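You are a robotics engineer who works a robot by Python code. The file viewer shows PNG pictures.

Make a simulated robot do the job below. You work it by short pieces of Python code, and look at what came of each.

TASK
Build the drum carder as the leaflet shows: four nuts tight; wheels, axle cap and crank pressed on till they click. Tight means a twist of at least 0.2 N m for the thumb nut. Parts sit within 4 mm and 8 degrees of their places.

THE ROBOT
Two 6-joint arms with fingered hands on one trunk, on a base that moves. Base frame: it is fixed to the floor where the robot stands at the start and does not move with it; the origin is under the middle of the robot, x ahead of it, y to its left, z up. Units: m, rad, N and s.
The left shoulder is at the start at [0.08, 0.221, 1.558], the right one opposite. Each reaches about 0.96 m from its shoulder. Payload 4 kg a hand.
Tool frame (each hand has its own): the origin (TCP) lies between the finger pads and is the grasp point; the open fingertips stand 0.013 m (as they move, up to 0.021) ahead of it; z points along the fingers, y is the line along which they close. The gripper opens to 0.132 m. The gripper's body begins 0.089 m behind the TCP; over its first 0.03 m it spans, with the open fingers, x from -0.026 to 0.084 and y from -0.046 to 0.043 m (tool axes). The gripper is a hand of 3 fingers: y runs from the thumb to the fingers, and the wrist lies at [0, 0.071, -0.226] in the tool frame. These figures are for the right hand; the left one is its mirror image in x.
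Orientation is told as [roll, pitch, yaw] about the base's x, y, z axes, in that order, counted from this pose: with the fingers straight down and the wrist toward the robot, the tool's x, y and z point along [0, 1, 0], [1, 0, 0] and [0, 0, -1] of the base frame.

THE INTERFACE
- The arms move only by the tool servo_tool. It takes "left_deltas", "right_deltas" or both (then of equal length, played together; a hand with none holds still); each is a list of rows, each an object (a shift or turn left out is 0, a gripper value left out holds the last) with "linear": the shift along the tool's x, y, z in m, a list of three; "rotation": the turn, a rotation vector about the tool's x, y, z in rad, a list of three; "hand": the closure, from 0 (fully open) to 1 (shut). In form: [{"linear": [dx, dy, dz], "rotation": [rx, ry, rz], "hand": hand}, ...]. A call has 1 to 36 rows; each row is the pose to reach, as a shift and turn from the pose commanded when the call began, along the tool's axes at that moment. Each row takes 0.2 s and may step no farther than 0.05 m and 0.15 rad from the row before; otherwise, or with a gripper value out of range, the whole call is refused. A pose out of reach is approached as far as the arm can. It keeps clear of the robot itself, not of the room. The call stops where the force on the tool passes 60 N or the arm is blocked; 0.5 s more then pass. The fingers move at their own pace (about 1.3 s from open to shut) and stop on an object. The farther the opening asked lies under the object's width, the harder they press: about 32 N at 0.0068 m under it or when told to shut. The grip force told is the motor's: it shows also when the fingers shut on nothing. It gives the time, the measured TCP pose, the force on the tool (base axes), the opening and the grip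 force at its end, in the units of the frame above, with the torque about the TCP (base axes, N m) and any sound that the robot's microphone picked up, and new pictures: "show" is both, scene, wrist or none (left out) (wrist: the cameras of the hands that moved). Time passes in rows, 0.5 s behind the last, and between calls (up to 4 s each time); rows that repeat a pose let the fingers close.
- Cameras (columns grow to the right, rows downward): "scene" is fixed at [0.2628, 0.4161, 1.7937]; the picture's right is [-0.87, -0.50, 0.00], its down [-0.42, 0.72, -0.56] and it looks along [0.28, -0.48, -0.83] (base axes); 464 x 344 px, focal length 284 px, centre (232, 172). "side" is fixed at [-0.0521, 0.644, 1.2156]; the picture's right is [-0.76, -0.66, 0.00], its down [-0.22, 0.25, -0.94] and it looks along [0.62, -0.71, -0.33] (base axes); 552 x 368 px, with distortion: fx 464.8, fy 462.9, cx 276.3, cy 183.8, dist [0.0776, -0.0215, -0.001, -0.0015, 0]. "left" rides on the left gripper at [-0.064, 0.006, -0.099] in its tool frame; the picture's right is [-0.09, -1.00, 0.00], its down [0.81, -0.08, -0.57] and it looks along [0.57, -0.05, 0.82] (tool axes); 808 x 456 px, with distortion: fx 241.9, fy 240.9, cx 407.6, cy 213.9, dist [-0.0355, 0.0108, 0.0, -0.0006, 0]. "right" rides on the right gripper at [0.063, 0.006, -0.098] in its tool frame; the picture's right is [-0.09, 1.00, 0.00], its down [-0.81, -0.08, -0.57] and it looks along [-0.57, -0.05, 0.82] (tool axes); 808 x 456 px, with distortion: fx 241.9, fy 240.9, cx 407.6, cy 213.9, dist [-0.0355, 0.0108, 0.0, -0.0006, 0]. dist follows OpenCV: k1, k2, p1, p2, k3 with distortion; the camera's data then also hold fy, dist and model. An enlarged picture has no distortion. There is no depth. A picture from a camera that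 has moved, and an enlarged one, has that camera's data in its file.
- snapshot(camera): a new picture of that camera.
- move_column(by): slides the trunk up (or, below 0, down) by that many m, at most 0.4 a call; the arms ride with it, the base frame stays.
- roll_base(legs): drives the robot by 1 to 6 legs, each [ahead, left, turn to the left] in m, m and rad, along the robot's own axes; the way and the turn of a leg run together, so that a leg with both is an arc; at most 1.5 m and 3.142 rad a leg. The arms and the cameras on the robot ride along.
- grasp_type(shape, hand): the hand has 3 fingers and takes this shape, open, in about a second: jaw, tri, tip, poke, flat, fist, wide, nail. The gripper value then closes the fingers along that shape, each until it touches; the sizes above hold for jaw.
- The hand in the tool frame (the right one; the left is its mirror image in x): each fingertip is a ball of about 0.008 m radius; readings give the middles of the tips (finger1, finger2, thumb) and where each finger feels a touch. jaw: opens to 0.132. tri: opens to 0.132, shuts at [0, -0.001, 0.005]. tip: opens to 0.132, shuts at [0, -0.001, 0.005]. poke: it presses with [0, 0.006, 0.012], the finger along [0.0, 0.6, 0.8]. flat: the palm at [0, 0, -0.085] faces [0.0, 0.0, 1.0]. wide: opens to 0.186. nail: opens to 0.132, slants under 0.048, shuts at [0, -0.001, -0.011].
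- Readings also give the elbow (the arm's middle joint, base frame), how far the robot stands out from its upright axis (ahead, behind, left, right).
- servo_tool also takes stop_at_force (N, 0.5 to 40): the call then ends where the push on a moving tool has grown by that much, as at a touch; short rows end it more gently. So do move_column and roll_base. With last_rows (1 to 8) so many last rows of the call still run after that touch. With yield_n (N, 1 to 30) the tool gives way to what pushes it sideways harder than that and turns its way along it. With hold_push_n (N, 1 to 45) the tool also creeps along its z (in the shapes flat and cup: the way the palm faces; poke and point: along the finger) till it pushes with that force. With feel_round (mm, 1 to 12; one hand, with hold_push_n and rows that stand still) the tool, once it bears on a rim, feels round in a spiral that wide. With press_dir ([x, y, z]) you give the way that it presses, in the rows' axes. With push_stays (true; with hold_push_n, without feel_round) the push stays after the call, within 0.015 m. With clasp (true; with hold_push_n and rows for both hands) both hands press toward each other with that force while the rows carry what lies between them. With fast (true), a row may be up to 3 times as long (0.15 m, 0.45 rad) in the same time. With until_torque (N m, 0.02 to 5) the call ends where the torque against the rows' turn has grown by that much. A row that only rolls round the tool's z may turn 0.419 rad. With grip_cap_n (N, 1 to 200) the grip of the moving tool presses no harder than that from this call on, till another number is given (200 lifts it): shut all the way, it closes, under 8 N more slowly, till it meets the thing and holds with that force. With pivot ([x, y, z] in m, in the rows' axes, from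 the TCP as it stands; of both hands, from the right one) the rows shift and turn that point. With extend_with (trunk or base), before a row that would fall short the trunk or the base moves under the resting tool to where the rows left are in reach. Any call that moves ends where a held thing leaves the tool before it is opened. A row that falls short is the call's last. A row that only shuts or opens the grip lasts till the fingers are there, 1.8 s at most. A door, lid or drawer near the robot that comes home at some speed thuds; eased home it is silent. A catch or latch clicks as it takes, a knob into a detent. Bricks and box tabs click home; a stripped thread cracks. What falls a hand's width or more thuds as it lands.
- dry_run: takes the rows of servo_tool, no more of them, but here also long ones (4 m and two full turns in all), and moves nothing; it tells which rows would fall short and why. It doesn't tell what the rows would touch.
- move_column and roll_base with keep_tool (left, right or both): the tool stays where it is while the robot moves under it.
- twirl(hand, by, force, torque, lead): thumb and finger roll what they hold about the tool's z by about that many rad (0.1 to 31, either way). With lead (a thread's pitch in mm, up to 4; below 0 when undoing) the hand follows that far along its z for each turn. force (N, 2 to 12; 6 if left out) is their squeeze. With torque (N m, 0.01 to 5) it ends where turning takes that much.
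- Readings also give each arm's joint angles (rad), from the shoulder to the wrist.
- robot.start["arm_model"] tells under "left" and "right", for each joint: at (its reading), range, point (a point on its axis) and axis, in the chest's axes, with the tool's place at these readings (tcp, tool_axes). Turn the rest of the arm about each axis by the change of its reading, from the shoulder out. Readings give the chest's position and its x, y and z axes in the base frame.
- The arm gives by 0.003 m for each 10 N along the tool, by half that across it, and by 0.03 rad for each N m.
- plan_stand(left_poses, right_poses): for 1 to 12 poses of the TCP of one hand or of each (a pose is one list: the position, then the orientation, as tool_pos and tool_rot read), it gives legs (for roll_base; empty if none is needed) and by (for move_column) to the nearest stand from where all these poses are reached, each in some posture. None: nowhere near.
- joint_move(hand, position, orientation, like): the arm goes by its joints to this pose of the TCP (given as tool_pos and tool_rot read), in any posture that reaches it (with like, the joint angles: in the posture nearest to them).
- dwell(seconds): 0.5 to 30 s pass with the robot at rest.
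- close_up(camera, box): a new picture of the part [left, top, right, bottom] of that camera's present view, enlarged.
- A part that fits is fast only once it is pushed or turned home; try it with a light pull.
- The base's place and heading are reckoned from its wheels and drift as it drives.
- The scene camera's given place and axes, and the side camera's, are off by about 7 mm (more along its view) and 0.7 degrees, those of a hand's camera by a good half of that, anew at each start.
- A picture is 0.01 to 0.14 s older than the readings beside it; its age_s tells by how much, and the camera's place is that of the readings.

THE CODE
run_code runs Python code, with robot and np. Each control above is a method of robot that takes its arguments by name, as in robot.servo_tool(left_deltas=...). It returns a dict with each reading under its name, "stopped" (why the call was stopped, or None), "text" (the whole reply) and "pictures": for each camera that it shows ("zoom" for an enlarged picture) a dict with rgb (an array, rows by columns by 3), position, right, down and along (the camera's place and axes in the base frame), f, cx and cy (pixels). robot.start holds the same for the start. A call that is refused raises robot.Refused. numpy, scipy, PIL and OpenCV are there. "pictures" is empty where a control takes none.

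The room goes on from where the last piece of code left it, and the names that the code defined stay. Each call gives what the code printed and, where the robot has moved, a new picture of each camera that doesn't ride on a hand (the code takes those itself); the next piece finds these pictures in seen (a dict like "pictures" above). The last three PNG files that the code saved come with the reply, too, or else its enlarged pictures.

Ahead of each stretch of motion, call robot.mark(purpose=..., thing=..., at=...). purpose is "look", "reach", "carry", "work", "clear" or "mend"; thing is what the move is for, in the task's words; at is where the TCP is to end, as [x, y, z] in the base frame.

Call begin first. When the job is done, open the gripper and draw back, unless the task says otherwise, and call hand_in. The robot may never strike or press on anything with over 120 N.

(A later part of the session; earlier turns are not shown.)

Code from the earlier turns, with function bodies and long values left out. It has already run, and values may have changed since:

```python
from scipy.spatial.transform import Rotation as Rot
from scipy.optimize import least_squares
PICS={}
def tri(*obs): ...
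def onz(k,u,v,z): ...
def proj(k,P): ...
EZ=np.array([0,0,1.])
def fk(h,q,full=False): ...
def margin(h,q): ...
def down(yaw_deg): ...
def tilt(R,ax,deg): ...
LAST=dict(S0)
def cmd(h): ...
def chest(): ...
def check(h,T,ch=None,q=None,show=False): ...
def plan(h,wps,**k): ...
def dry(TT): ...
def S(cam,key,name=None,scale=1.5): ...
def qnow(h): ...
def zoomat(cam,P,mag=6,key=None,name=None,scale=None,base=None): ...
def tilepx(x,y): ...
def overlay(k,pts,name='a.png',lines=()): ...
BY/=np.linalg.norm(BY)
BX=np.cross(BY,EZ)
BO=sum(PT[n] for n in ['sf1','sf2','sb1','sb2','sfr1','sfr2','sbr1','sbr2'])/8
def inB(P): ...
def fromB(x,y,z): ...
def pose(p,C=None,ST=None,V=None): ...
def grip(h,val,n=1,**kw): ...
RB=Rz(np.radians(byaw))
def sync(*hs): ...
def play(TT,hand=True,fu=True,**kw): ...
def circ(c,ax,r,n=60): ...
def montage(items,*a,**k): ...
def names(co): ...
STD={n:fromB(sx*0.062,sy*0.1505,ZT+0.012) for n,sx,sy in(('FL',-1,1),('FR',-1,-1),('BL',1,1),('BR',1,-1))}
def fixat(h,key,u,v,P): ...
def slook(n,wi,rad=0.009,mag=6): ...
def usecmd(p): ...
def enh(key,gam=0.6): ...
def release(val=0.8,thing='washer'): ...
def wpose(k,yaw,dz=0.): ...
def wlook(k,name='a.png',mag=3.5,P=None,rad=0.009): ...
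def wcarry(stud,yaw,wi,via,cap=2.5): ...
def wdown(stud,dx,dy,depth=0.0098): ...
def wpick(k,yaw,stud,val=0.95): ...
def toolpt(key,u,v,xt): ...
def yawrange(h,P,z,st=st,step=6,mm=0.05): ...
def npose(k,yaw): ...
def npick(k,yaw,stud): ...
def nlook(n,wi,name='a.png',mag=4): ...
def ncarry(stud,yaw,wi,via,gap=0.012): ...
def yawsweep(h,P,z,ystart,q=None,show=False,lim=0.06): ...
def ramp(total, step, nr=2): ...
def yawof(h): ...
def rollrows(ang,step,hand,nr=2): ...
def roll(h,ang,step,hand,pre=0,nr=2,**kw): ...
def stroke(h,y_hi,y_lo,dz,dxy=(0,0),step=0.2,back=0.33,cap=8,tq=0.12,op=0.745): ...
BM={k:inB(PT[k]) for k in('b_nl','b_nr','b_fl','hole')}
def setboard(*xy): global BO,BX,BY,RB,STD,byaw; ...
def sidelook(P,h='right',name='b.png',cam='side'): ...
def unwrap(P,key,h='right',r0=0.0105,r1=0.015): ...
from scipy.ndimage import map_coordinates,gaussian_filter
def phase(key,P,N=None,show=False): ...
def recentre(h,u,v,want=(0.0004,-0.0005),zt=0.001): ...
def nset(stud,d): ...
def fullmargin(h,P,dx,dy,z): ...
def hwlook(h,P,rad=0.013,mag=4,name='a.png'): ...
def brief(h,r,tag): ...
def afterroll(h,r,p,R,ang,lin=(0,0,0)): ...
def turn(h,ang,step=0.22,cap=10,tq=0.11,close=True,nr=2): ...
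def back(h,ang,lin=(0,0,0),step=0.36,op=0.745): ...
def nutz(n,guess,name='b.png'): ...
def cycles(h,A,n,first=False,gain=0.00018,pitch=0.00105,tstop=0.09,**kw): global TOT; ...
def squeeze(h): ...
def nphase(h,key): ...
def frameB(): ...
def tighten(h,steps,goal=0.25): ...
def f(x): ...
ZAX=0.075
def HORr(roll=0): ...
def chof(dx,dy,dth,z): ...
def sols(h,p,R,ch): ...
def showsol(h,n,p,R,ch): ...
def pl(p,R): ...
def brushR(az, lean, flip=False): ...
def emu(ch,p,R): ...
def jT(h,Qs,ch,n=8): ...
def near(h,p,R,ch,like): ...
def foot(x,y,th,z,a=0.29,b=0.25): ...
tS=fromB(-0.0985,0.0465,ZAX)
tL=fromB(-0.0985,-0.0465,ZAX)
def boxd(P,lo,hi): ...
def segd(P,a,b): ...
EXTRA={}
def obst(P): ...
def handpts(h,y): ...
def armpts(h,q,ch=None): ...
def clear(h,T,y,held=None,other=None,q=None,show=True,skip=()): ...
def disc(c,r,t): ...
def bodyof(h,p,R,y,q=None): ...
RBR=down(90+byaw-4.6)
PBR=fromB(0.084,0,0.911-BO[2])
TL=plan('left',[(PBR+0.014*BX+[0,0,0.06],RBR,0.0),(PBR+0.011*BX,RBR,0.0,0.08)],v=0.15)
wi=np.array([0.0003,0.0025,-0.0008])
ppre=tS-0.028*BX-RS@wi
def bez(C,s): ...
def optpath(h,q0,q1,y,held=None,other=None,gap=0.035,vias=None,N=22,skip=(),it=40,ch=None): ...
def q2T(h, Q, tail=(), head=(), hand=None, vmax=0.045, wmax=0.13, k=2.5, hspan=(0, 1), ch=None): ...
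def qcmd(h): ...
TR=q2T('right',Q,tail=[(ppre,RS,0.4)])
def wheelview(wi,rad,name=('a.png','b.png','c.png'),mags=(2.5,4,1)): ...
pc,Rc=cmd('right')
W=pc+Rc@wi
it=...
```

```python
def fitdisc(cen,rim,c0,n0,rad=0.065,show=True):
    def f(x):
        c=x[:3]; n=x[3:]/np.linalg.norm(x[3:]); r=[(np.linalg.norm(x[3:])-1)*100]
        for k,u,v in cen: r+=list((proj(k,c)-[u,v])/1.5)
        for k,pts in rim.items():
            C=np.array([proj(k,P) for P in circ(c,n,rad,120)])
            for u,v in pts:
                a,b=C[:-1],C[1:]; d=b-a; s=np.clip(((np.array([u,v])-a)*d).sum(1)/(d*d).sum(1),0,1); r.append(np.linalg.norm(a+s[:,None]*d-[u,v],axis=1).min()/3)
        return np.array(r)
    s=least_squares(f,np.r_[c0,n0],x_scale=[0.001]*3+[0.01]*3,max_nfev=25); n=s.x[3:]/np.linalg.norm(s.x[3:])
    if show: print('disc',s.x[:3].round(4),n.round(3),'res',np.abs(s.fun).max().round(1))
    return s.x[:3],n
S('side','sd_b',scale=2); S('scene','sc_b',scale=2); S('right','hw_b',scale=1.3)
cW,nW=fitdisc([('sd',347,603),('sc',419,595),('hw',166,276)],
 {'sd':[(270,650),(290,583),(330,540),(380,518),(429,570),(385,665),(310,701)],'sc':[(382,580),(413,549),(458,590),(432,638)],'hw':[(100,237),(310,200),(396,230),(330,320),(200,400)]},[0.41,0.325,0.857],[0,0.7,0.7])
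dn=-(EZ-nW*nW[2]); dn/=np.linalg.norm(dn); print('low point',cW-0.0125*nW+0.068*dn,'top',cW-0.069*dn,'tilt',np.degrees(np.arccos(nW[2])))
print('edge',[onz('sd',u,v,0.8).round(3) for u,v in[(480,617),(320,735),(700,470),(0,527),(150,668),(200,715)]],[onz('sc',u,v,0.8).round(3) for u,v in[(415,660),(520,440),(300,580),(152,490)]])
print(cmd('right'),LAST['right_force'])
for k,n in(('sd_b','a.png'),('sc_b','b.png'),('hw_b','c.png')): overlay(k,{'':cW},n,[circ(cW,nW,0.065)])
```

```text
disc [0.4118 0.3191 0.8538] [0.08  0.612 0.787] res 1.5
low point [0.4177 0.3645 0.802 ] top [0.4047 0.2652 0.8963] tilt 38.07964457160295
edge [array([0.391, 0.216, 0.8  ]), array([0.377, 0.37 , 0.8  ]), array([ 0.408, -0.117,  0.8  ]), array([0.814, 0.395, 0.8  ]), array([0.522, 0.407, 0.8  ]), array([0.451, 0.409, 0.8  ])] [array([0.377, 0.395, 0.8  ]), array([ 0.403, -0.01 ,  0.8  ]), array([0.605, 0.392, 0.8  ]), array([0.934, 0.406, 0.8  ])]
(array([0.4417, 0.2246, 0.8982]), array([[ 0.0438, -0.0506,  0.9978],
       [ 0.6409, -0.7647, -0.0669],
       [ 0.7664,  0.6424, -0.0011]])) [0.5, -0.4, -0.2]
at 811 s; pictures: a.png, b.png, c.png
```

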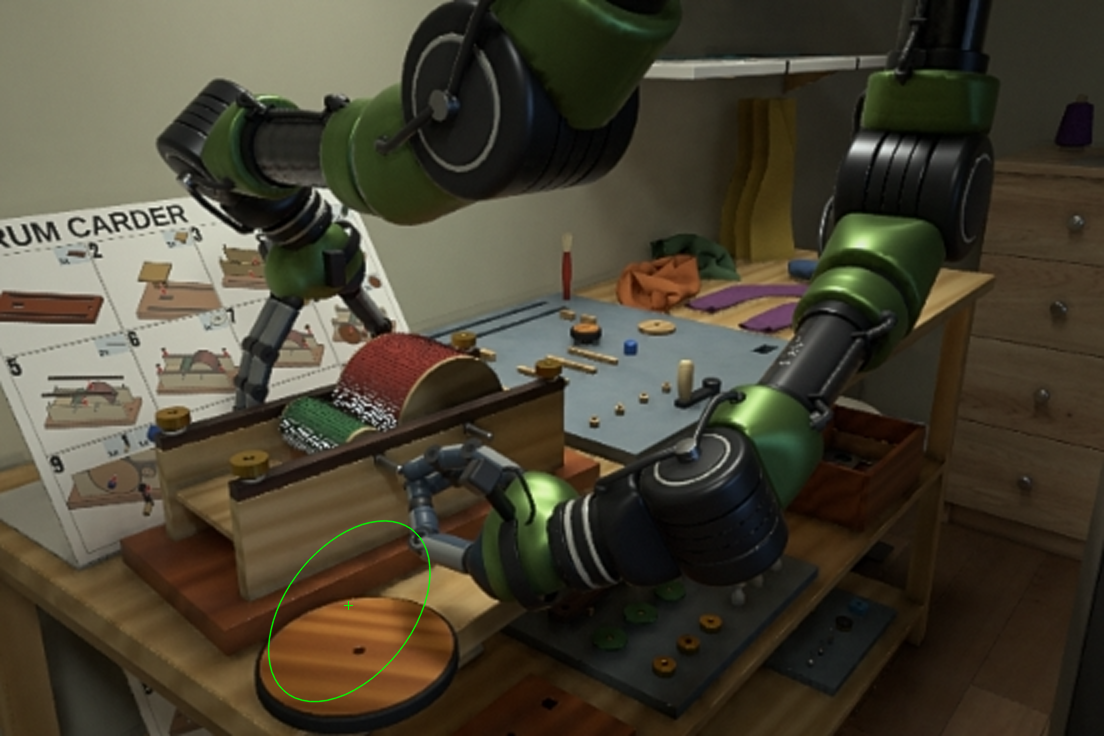

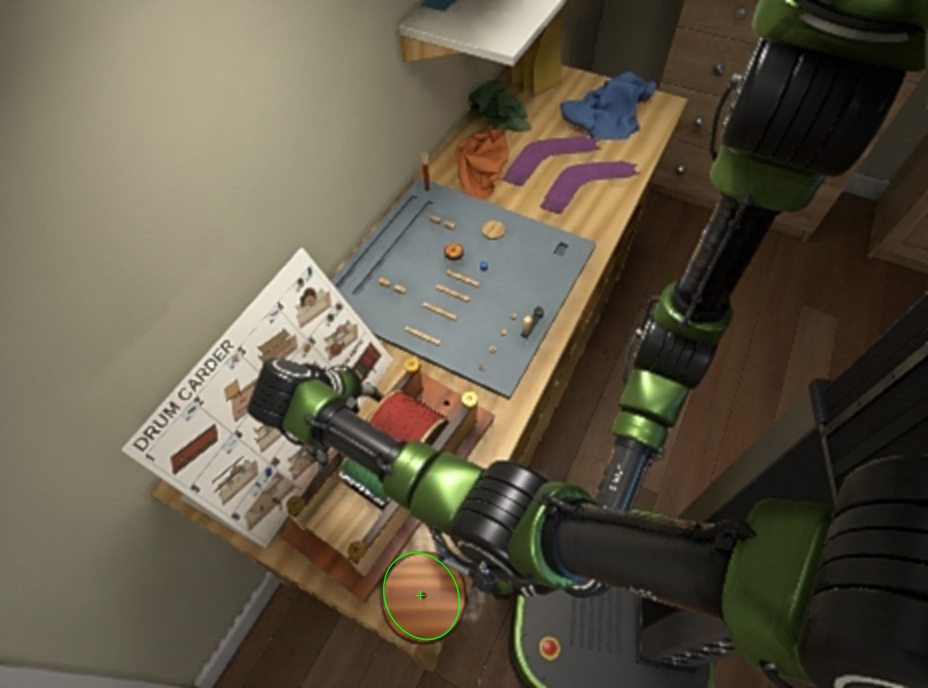

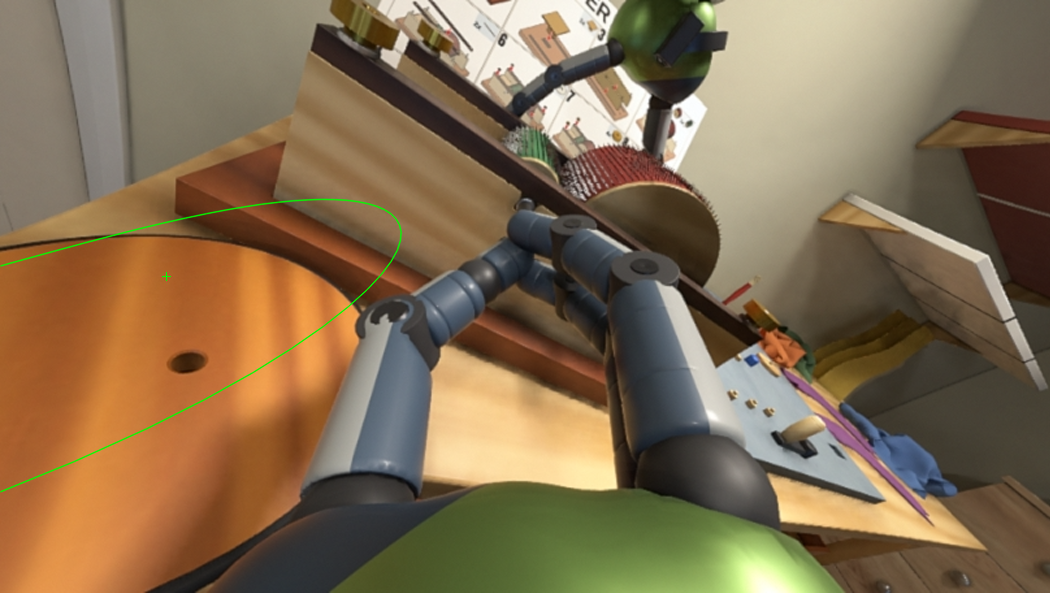

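```python
c0=np.array([0.41,0.31,0.8125])
montage([(c,'w',c0) for c in('side','scene','right')],'a.png',half=150,T=400,cols=3)
S('side','sd',name='b.png',scale=2)
print(robot.dwell.__doc__)
```

```text
None
at 816 s; pictures: a.png, b.png
```

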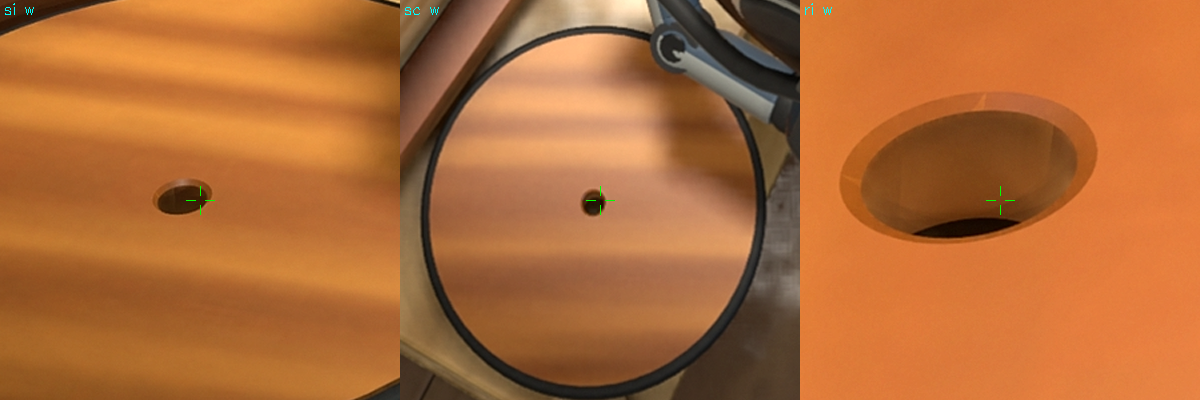

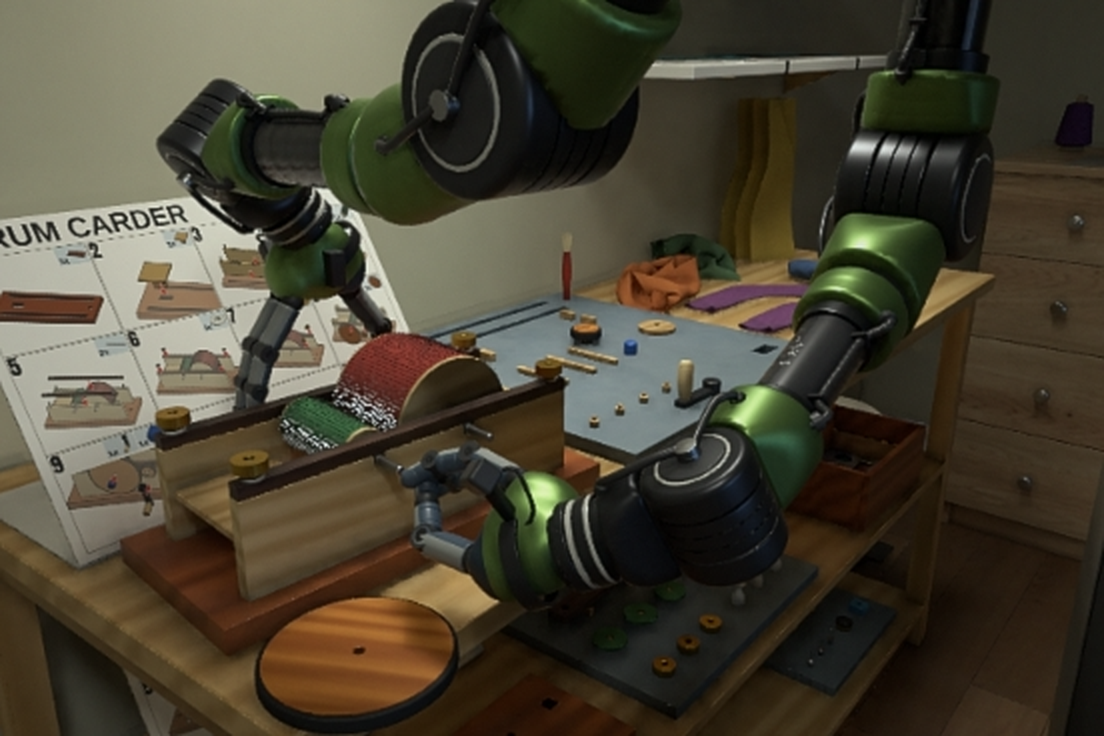

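```python
ob=[(tilepx(x,y)[0],)+tuple(tilepx(x,y)[2:]) for x,y in[(182,196),(593,202),(968,167)]]
WB2,res=tri(*ob); print(WB2,res,tri(*ob[:2]))
print('B',inB(WB2))
sync('left'); PBR2,RBR2=cmd('left'); print(inB(PBR2))
for z in(1.476,1.51,1.53):
    ch=chof(0,0,0,z); qb=near('left',PBR2,RBR2,ch,qnow('left')); Pl=fk('left',qb,True)[3]@ch[1].T+ch[0]
    for yaw in(215,230,245):
        try: q=near('right',WB2+[0,0,0.025],down(yaw),ch,[-0.9,0.2,1.3,0.0,-1.0,2.8])
        except AssertionError: print('no'); continue
        Pr=fk('right',q,True)[3]@ch[1].T+ch[0]
        F=np.array([Pr[2]+(Pr[4]-Pr[2])*s for s in np.linspace(0,1,11)])
        print(z,yaw,q.round(2),'m',margin('right',q).min().round(2),'wrist',Pr[4].round(3),'lelbow',Pl[2].round(3),'d elbow',np.linalg.norm(F-Pl[2],axis=1).min().round(3),'d fore',segd(F,Pl[2],Pl[4]).min().round(3),'qL3',qb[2].round(2))
```

```text
[0.4116 0.3122 0.8134] [0.4, 0.3, 0.6] (array([0.4119, 0.3122, 0.8136]), [0.1, 0.1])
B [-0.162   0.1346 -0.0108]
[0.0822 0.0006 0.0874]
1.476 215 [-0.92  0.18  1.36 -0.49 -1.01  3.97] m -0.97 wrist [0.354 0.272 1.064] lelbow [0.316 0.247 1.189] d elbow 0.123 d fore 0.115 qL3 0.93
1.476 230 [-0.89  0.15  1.39 -0.3  -0.9   3.63] m -0.63 wrist [0.366 0.258 1.064] lelbow [0.316 0.247 1.189] d elbow 0.128 d fore 0.115 qL3 0.93
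1.476 245 [-0.85  0.14  1.4  -0.06 -0.85  3.24] m -0.24 wrist [0.382 0.248 1.064] lelbow [0.316 0.247 1.189] d elbow 0.135 d fore 0.114 qL3 0.93
1.51 215 [-0.92  0.2   1.23 -0.53 -0.92  4.03] m -1.03 wrist [0.354 0.272 1.064] lelbow [0.325 0.247 1.231] d elbow 0.155 d fore 0.146 qL3 0.77
1.51 230 [-0.89  0.17  1.26 -0.33 -0.8   3.67] m -0.67 wrist [0.366 0.258 1.064] lelbow [0.325 0.247 1.231] d elbow 0.16 d fore 0.145 qL3 0.77
1.51 245 [-0.85  0.16  1.28 -0.07 -0.74  3.25] m -0.25 wrist [0.382 0.248 1.064] lelbow [0.325 0.247 1.231] d elbow 0.166 d fore 0.143 qL3 0.77
1.53 215 [-0.92  0.22  1.14 -0.56 -0.86  4.08] m -1.07 wrist [0.354 0.272 1.064] lelbow [0.335 0.246 1.26 ] d elbow 0.177 d fore 0.166 qL3 0.65
1.53 230 [-0.89  0.19  1.18 -0.36 -0.74  3.71] m -0.7 wrist [0.366 0.258 1.064] lelbow [0.335 0.246 1.26 ] d elbow 0.182 d fore 0.167 qL3 0.65
1.53 245 [-0.85  0.18  1.2  -0.07 -0.68  3.26] m -0.25 wrist [0.382 0.248 1.064] lelbow [0.335 0.246 1.26 ] d elbow 0.186 d fore 0.163 qL3 0.65
at 816 s; pictures: none, as the robot has not moved
```

```python
EXTRA['wheel']=(WB2-[0.05,0.05,0.013],WB2+[0.05,0.05,0])
RG=tilt(down(267),BY,-3)@Rot.from_rotvec([np.radians(0.6),0,0]).as_matrix()
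pg=WB2-RG@np.array([0.001,0.002,0]); pg[2]=0.8128
q0=qcmd('right'); qg=near('right',pg+[-0.002,0,0.022],RG,chest(),[-0.8,0.14,1.4,0.2,-0.85,2.8]); print(q0,qg)
oth=bodyof('left',PBR2,RBR2,0.075); oth=(oth[0],np.minimum(oth[1],0.05))
Q=optpath('right',q0,qg,0.09,other=oth,gap=0.025)
TR=q2T('right',Q,hand=0.12,hspan=(0,0.6)); check('right',TR,show=True); clear('right',TR,0.09,other=oth); dry({'right':TR})
clear('right',[(pg,RG,0)],0.085,other=oth,q=qg)
cam=np.array([[0.0845,y,-0.110] for y in(-0.006,0.017)])@RG.T+pg; print('camera corner B',(cam-BO)@RB)
```

```text
[-1.2554 -0.0063  1.2107 -1.2823 -1.0178  2.755 ] [-0.8172  0.14    1.3905  0.2413 -0.8549  2.6874]
 opt cost 0.0066 len 0.14 viol 0.004
    0 [0.441  0.2262 0.8997] [-1.26 -0.01  1.23 -1.26 -1.02  2.76] 0.0 elbow [ 0.2268 -0.1195  1.102 ]
    1 [0.4392 0.2307 0.9024] [-1.25 -0.    1.27 -1.21 -1.02  2.76] 0.0 elbow [ 0.2268 -0.119   1.102 ]
    2 [0.4358 0.2379 0.9042] [-1.25 -0.    1.33 -1.12 -1.02  2.76] 0.0 elbow [ 0.227  -0.1182  1.1021]
    3 [0.4318 0.2458 0.9025] [-1.23  0.    1.38 -1.01 -1.    2.76] 0.0 elbow [ 0.2275 -0.1167  1.1023]
    4 [0.4278 0.2542 0.8975] [-1.21  0.01  1.42 -0.9  -0.99  2.76] 0.0 elbow [ 0.2283 -0.1139  1.1025]
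    5 [0.4241 0.2621 0.8909] [-1.19  0.02  1.45 -0.8  -0.97  2.77] 0.0 elbow [ 0.2293 -0.1103  1.103 ]
    6 [0.4203 0.2697 0.8832] [-1.16  0.03  1.47 -0.7  -0.95  2.78] 0.0 elbow [ 0.2307 -0.1065  1.1034]
    7 [0.4161 0.2769 0.8749] [-1.13  0.04  1.48 -0.61 -0.92  2.8 ] 0.0 elbow [ 0.2324 -0.1034  1.1039]
    8 [0.4111 0.2834 0.8665] [-1.1   0.04  1.48 -0.51 -0.89  2.82] 0.0 elbow [ 0.2342 -0.1017  1.1042]
    9 [0.4055 0.2893 0.8584] [-1.07  0.04  1.49 -0.41 -0.86  2.84] 0.0 elbow [ 0.236  -0.1015  1.1042]
    10 [0.4002 0.2945 0.851 ] [-1.03  0.04  1.49 -0.3  -0.83  2.84] 0.0 elbow [ 0.238  -0.1016  1.1042]
    11 [0.3967 0.2995 0.8441] [-0.99  0.05  1.49 -0.16 -0.8   2.82] 0.0 elbow [ 0.241  -0.0998  1.1046]
    12 [0.3973 0.3044 0.8386] [-0.93  0.07  1.47 -0.02 -0.8   2.78] 0.0 elbow [ 0.246  -0.0935  1.1058]
    13 [0.402  0.3095 0.8353] [-0.87  0.1   1.43  0.12 -0.82  2.74] 0.0 elbow [ 0.2537 -0.0832  1.1081]
    14 [0.4067 0.313  0.8347] [-0.83  0.13  1.4   0.21 -0.85  2.7 ] 0.0 elbow [ 0.2602 -0.0754  1.1102]
    15 [0.4087 0.3143 0.8348] [-0.82  0.14  1.39  0.24 -0.85  2.69] 0.0 elbow [ 0.2628 -0.0723  1.1112]
 check right 16 rows; margin(row,joint) (np.float64(0.161), 10, 5) max dq 0.14 ik err 0.0 q end [-0.82  0.14  1.39  0.24 -0.85  2.69]
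 clear right {'other': (np.float64(0.007), 15, 16), 'nuts': (np.float64(0.009), 15, 13), 'wheel': (np.float64(0.017), 0, 9), 'table': (np.float64(0.021), 14, 0), 'frame': (np.float64(0.023), 15, 13), 'board': (np.float64(0.029), 0, 8), 'axles': (np.float64(0.033), 7, 0)}
 dry: every row is in reach
right fingertips at the last pose, as now bent (base frame): [[0.417, 0.319, 0.835], [0.393, 0.321, 0.835], [0.404, 0.306, 0.839]]
 clear right {'table': (np.float64(-0.001), 0, 0), 'nuts': (np.float64(0.003), 0, 13), 'frame': (np.float64(0.009), 0, 13), 'wheel': (np.float64(0.023), 0, 4), 'other': (np.float64(0.029), 0, 16), 'board': (np.float64(0.049), 0, 1), 'axles': (np.float64(0.052), 0, 2)}
camera corner B [[-0.0844  0.1426  0.1029]
 [-0.0841  0.1196  0.1026]]
at 820 s; pictures: scene, side
```

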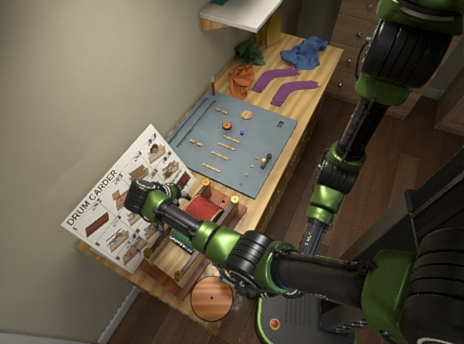

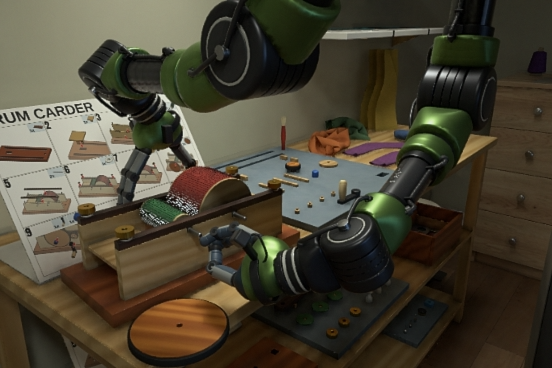

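```python
robot.mark(purpose='mend',thing='large wheel',at=[float(x) for x in pg])
r=play({'right':TR}); print(LAST['right_fingertips'])
z=zoomat('right',WB2,mag=1.8,key='hw',scale=1.4); usecmd(z); overlay('hw',{'':WB2},'a.png',[circ(WB2,EZ,0.065)]); print(proj('hw',WB2))
pc,Rc=cmd('right'); tp=[pc+Rc@np.array(t) for t in LAST['right_fingertips']]
z=S('side','sw',scale=2.2); enh('sw',0.6); vd=WB2-pose(PICS['sw'])[0]
overlay('sw',{'':WB2},'b.png',[circ(t,vd/np.linalg.norm(vd),0.0085) for t in tp])
```

```text
t 824.0 stopped: None | chest z 1.4757
  right [0.4082 0.3129 0.8353] rpy [  3.32   0.52 -93.17] F [-0.3, 0.5, -0.1] T [-0.03, -0.02, -0.02] w 0.162 gf 0.1 q [-0.83  0.13  1.41  0.22 -0.86  2.71]
  > right joints allow a turn about the tool's z of: [0.175, 0.0]
[[0.0121, 0.0884, -0.0046], [-0.0123, 0.0899, -0.0054], [0.0006, -0.0901, -0.0059]]
[572.6893 314.5566]
at 824 s; pictures: scene, side, a.png, b.png
```

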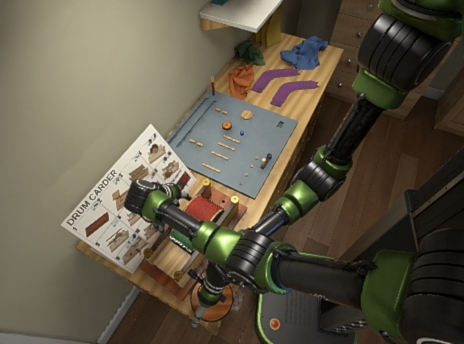

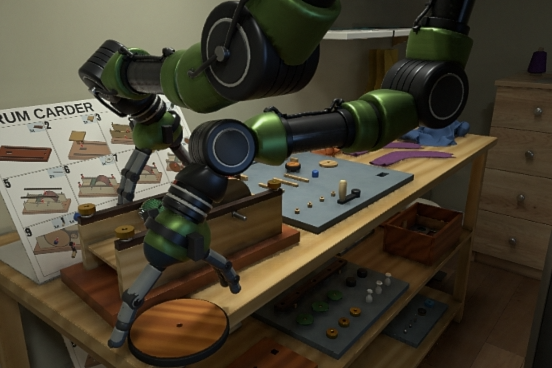

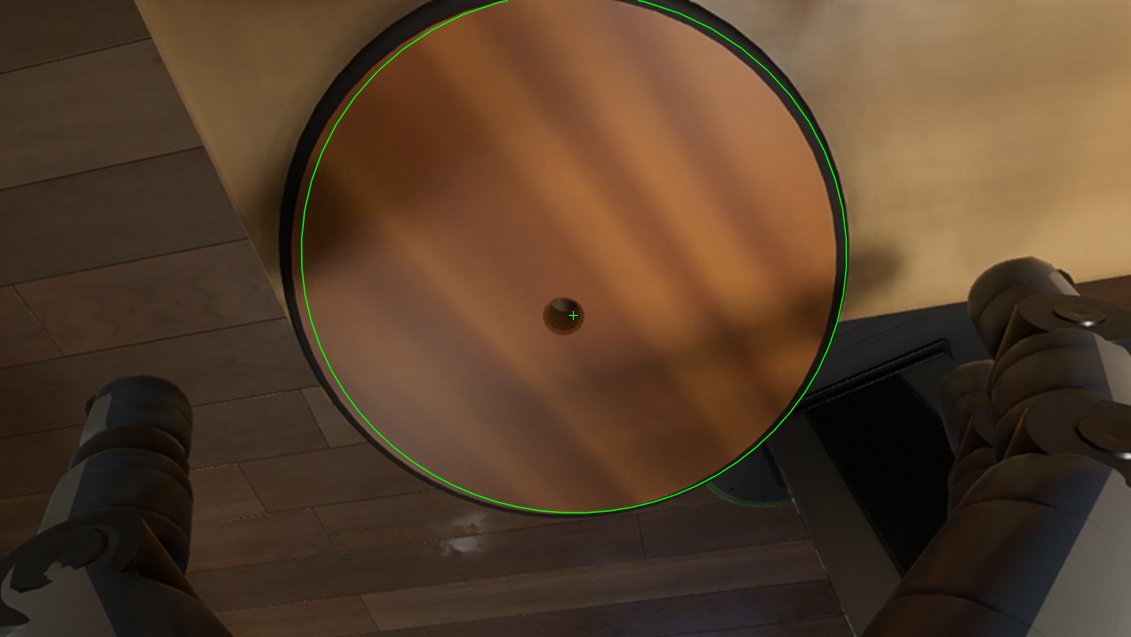

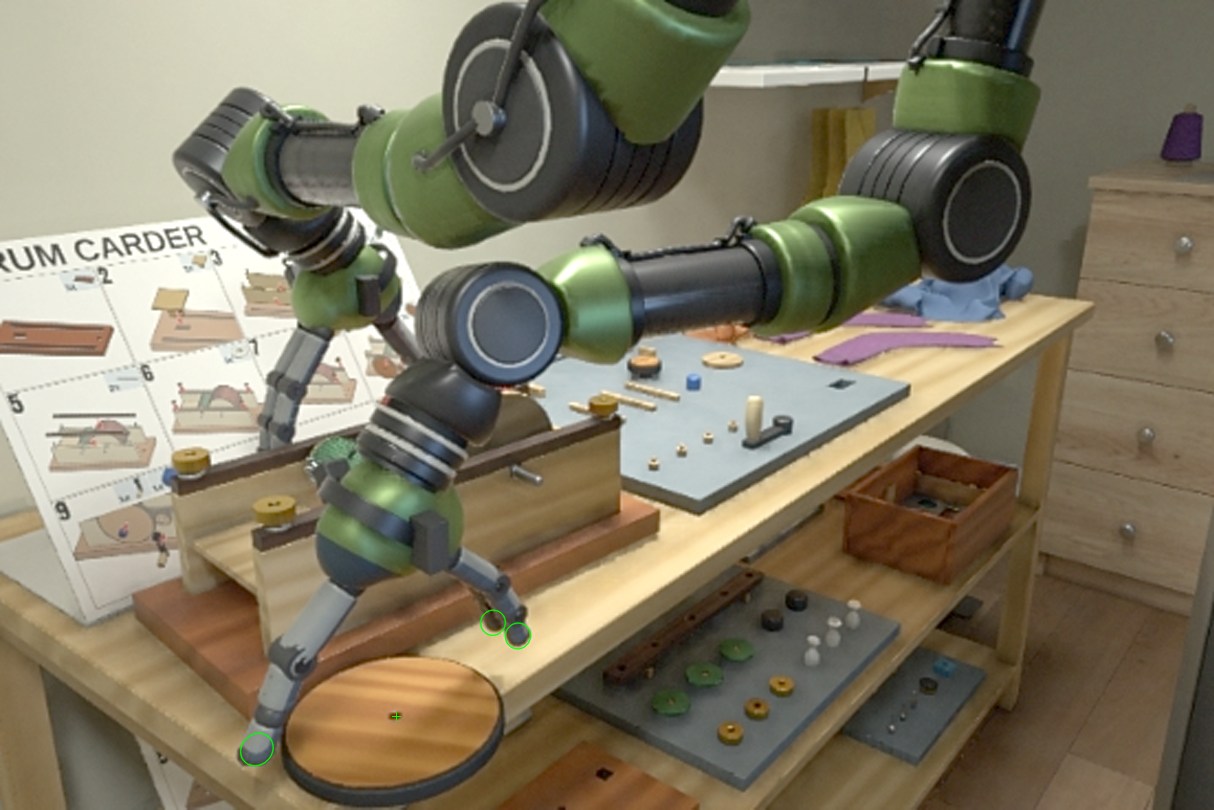

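```python
fixat('right','hw',563.5,315.5,WB2)
pg=WB2-RG@np.array([0.0005,0.0015,0]); pg[2]=0.8118
r=play({'right':plan('right',[(pg,RG,0.12)],v=0.04,sm=0.3)},fu=False,stop_at_force=4)
if not r['stopped']:
    r=grip('right',1.0,n=3,grip_cap_n=20)
pc,Rc=cmd('right'); tp=[pc+Rc@np.array(t) for t in LAST['right_fingertips']]
zoomat('side',WB2+[0,0,0.005],mag=3,key='sw',scale=2.2); enh('sw',0.6)
overlay('sw',{'':WB2},'b.png',[circ(t,vd/np.linalg.norm(vd),0.008) for t in tp])
```

```text
shift est mm [-0.  -2.3  0. ]
t 830.1 stopped: None | chest z 1.4757
  right [0.4123 0.315  0.8125] rpy [  2.92   0.63 -93.22] F [-0.5, -0.6, -0.9] T [-0.03, 0.0, 0.01] w 0.162 gf 0.1 q [-0.82  0.15  1.32  0.25 -0.78  2.67]
  > right joints allow a turn about the tool's z of: [0.175, -1.396]
t 832.0 stopped: None | chest z 1.4758
  right [0.4119 0.3146 0.813 ] rpy [  2.81   0.8  -93.22] F [-1.7, -1.3, 2.7] T [-0.04, 0.06, -0.06] w 0.1223 gf 0.1 q [-0.82  0.15  1.32  0.25 -0.79  2.67]
  > left_mean force: [0.65, -0.38, -0.51]
  > right_mean force: [-0.47, -0.43, 1.06]
  > right_touch: [-, [-0.0138, 0.0751, 0.0111], -]
  > right joints allow a turn about the tool's z of: [0.175, -1.396]
  tips [[0.0121, 0.0727, 0.0048], [-0.0125, 0.0712, 0.0028], [0.0, -0.0773, 0.0022]]
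at 832 s; pictures: scene, side, b.png
```

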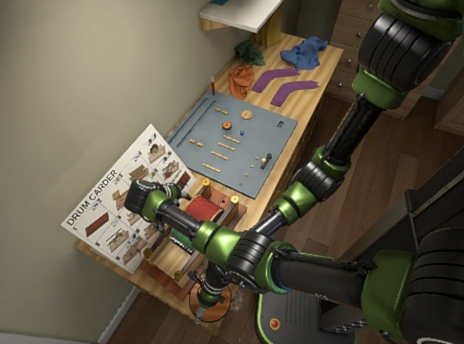

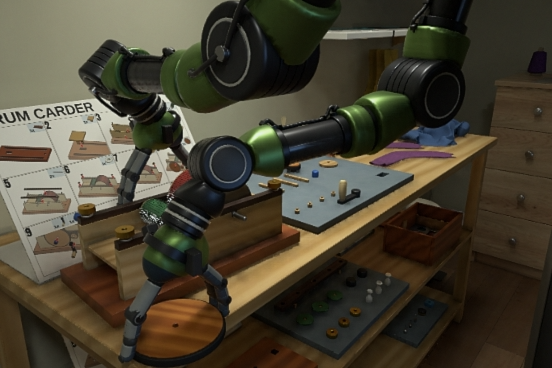

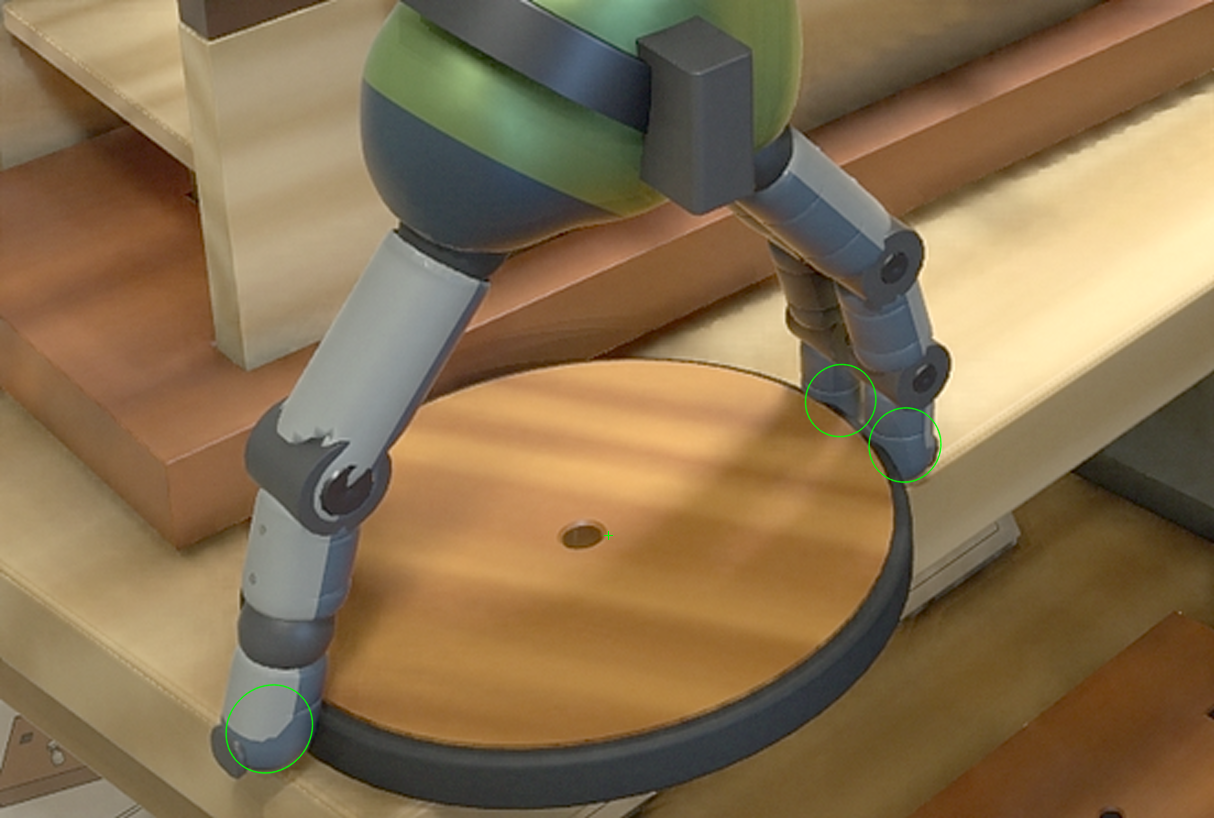

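```python
for i in range(3):
    r=robot.dwell(seconds=0.5); LAST.update({k:v for k,v in r.items() if k!='pictures'})
    print(r['time_s'],'w',r['right_grip_width'],'gf',r['right_gripper_force'],r['right_fingertips'],r.get('right_touch'),r['right_force'])
print(r['text'])
pc,Rc=cmd('right'); tp=[pc+Rc@np.array(t) for t in LAST['right_fingertips']]
zoomat('side',WB2+[0,0,0.005],mag=3,key='sw',scale=2.2); enh('sw',0.6)
overlay('sw',{'':WB2},'b.png',[circ(t,vd/np.linalg.norm(vd),0.008) for t in tp])
```

```text
836.5 w 0.1217 gf 19.2 [[0.0116, 0.0718, 0.0044], [-0.0118, 0.0685, 0.0036], [-0.0005, -0.0732, 0.0034]] [None, [-0.0149, 0.0744, 0.0124], None] [0.0, 2.2, 0.9]
837.1 w 0.1218 gf 20.4 [[0.0116, 0.0718, 0.0044], [-0.0118, 0.0685, 0.0036], [-0.0005, -0.0732, 0.0034]] [None, [-0.0152, 0.0738, 0.0121], None] [-1.5, 1.0, 7.3]
837.6 w 0.1217 gf 20.4 [[0.0116, 0.0718, 0.0044], [-0.0118, 0.0685, 0.0036], [-0.0005, -0.0732, 0.0034]] [[0.0108, 0.068, 0.0009], [-0.0121, 0.0682, 0.006], [0.0, -0.0695, -0.0008]] [-0.9, 1.6, 5.2]
time_s: 837.6
left_tool_pos: [0.6423, 0.1644, 0.9115]
left_tool_rot: [-0.003, -0.002, 1.428]
left_force: [2.1, 0.0, -1.6]
left_mean force: [2.82, 0.07, -1.36]
left_torque: [-0.02, 0.01, -0.05]
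left_grip_width: 0.131
left_gripper_force: 0.0
left_shape: jaw
left_fingertips: [[-0.0114, 0.0736, 0.0045], [0.0122, 0.0745, 0.0052], [0.0002, -0.0747, 0.0046]]
left_joint angles: [-0.407, 0.59, 0.0, 0.951, 0.691, -1.609, 1.473]
left_elbow: [0.3092, 0.247, 1.1876]
right_tool_pos: [0.4072, 0.3172, 0.8136]
right_tool_rot: [0.048, 0.015, -1.624]
right_force: [-0.9, 1.6, 5.2]
right_mean force: [-1.44, 1.55, 5.18]
right_torque: [0.03, 0.06, 0.0]
right_grip_width: 0.1217
right_gripper_force: 20.4
right_shape: wide
right_fingertips: [[0.0116, 0.0718, 0.0044], [-0.0118, 0.0685, 0.0036], [-0.0005, -0.0732, 0.0034]]
right_touch: [[0.0108, 0.068, 0.0009], [-0.0121, 0.0682, 0.006], [0.0, -0.0695, -0.0008]]
right_joint angles: [-0.817, 0.15, 0.0, 1.318, 0.253, -0.791, 2.674]
right_elbow: [0.2606, -0.0672, 1.1134]
trunk travel left (down, up): [-0.729, 0.111]
robot x, y, heading: [0.0703, 0.02, 0.368]
stands out: [0.675, 0.29, 0.315, 0.322]
chest position: [0.0754, 0.0232, 1.4758]
chest axes: [[0.9341, 0.357, -0.0025], [-0.357, 0.9341, 0.0001], [0.0023, 0.0008, 1.0]]
at 838 s; pictures: scene, side, b.png
```

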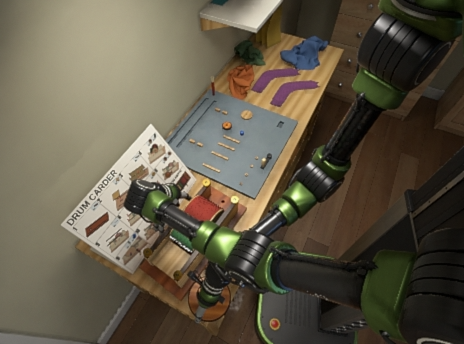

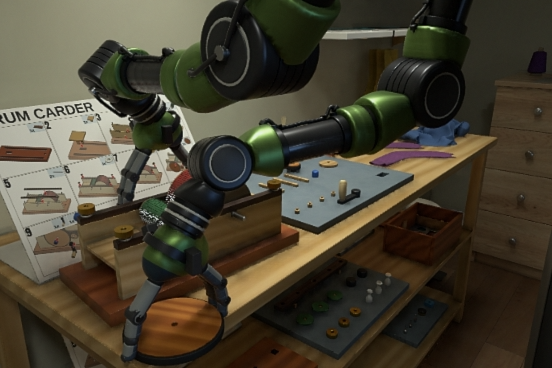

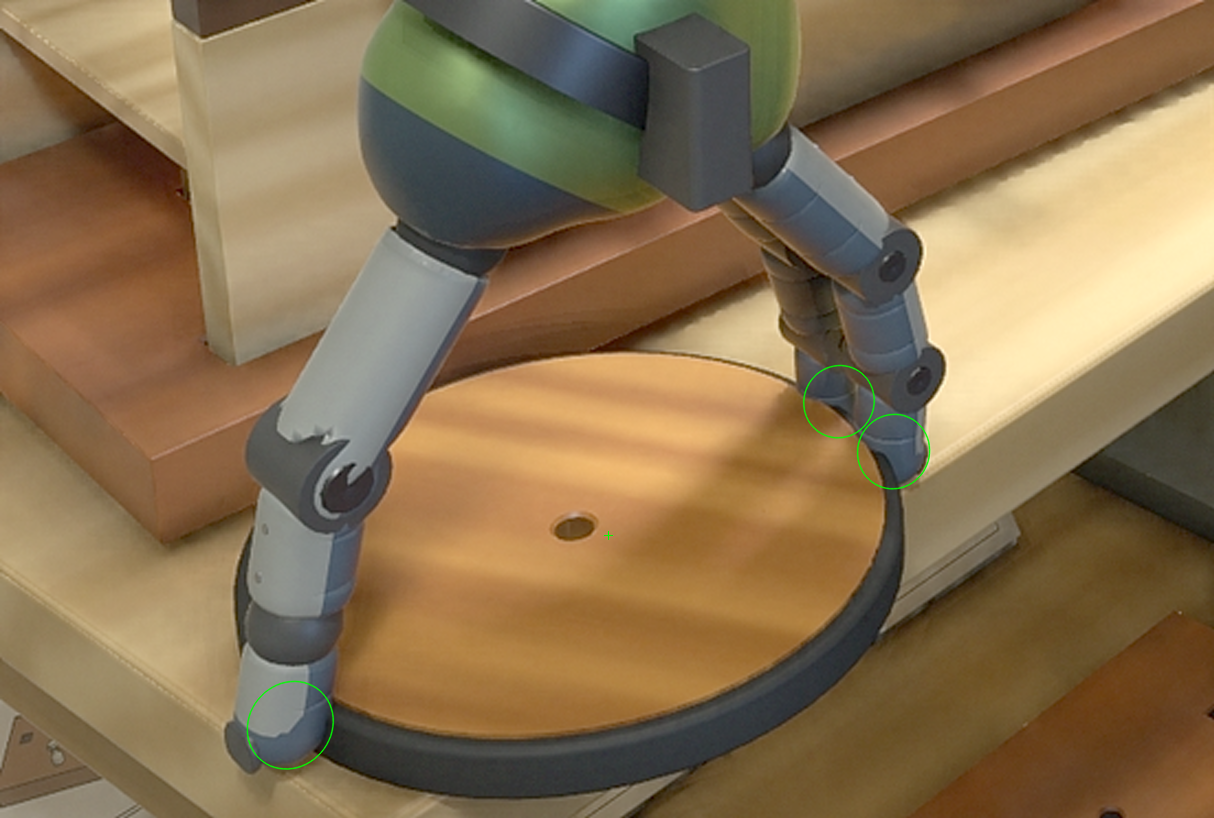

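```python
r=grip('right',0.13)
for i in range(2):
    r=robot.dwell(seconds=0.5); LAST.update({k:v for k,v in r.items() if k!='pictures'})
    print(r['time_s'],'w',r['right_grip_width'],'gf',r['right_gripper_force'],r['right_fingertips'],r.get('right_touch'),r['right_mean force'],'L',r['left_mean force'],r.get('left_touch'))
zoomat('side',WB2+[0,0,0.005],mag=3,key='sw',scale=2.2); enh('sw',0.6); overlay('sw',{'':WB2},'b.png')
S('left','lv',name='c.png',scale=1.4); S('right','hw',name='a.png',scale=1.4)
```

```text
t 843.0 stopped: None | chest z 1.4757
  right [0.4115 0.3161 0.8125] rpy [  2.86   0.8  -93.17] F [0.0, -0.4, 0.7] T [0.01, -0.02, -0.01] w 0.1623 gf 0.0 q [-0.82  0.15  1.32  0.25 -0.78  2.67]
  > left_mean force: [2.38, -0.27, -1.41]
  > right_mean force: [-0.44, 0.1, 1.7]
  > right joints allow a turn about the tool's z of: [0.175, -1.396]
  tips [[0.0116, 0.0887, -0.004], [-0.0117, 0.0885, -0.0051], [0.0002, -0.089, -0.0073]]
843.6 w 0.1622 gf 0.0 [[0.0116, 0.0887, -0.004], [-0.0117, 0.0885, -0.0051], [0.0002, -0.089, -0.0073]] None [-0.19, -0.15, -0.05] L [2.49, -0.09, -1.63] None
844.1 w 0.1622 gf 0.1 [[0.0116, 0.0887, -0.004], [-0.0117, 0.0885, -0.0051], [0.0002, -0.089, -0.0073]] None [0.2, 0.11, -0.1] L [2.33, -0.28, -1.25] None
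at 845 s; pictures: scene, side, b.png, c.png, a.png
```

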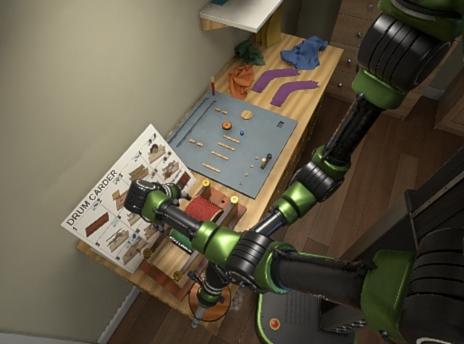

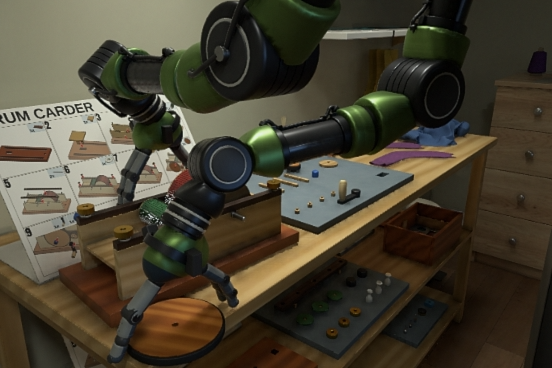

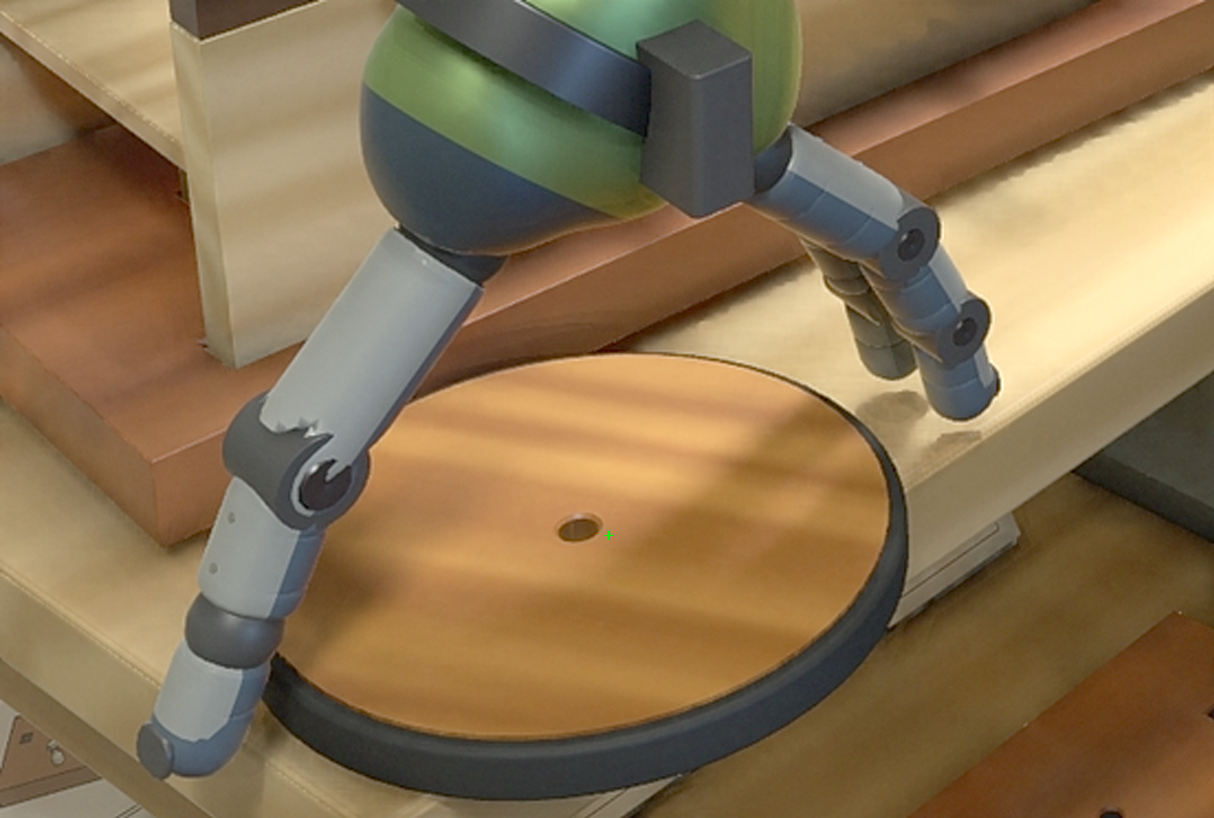

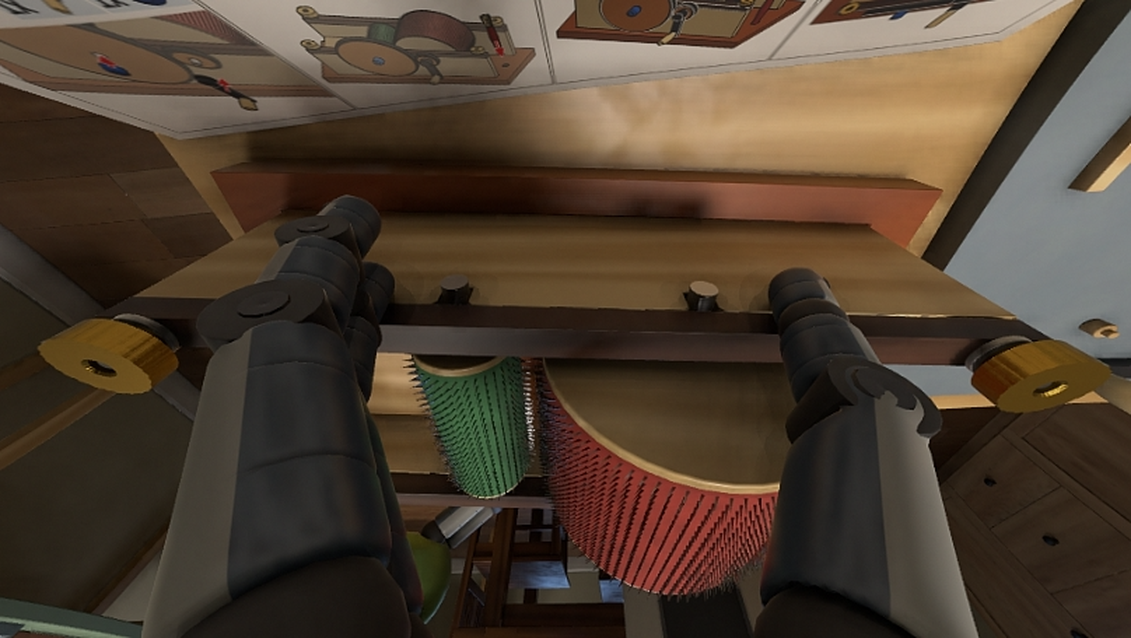

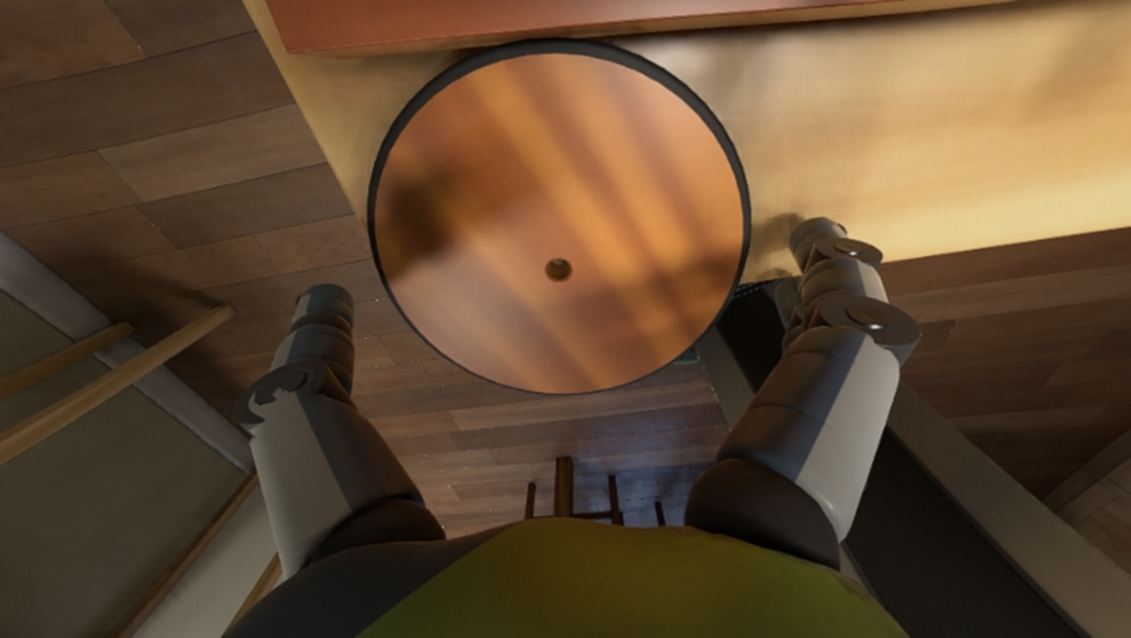

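```python
sync('left'); pc,Rc=cmd('left')
robot.mark(purpose='mend',thing='side wall',at=[float(x) for x in pc+0.008*BX])
r=play({'left':plan('left',[(pc+0.008*BX,Rc,None)],v=0.02,sm=0.2)},fu=False)
r=robot.dwell(seconds=1.0); print(r['time_s'],r['left_mean force'])
ims=[]
for i in range(4):
    z=zoomat('side',WB2+[0.04,0.03,0.01],mag=6,key='j%d'%i,scale=1); ims.append(np.asarray(z['rgb']).astype(float))
print([np.abs(gaussian_filter((ims[i]-ims[0]).mean(2),2)).max().round(1) for i in range(1,4)])
print(robot.snapshot(camera='side').keys())
```

```text
t 846.4 stopped: None | chest z 1.4757
  left [0.6525 0.1625 0.9106] rpy [-0.17 -0.11 81.7 ] F [0.2, -0.4, -0.5] T [-0.02, 0.0, 0.0] w 0.131 gf 0.1 q [-0.41  0.62  0.9   0.69 -1.59  1.46]
  > left joints allow a turn about the tool's z of: [0.698, -0.698]
847.4 [0.3, 0.01, -0.33]
[np.float64(0.9), np.float64(0.9), np.float64(0.8)]
dict_keys(['stopped', 'text', 'taken', 'pictures'])
at 847 s; pictures: scene, side, 1735_zoom.png, 1737_zoom.png, 1739_zoom.png
```

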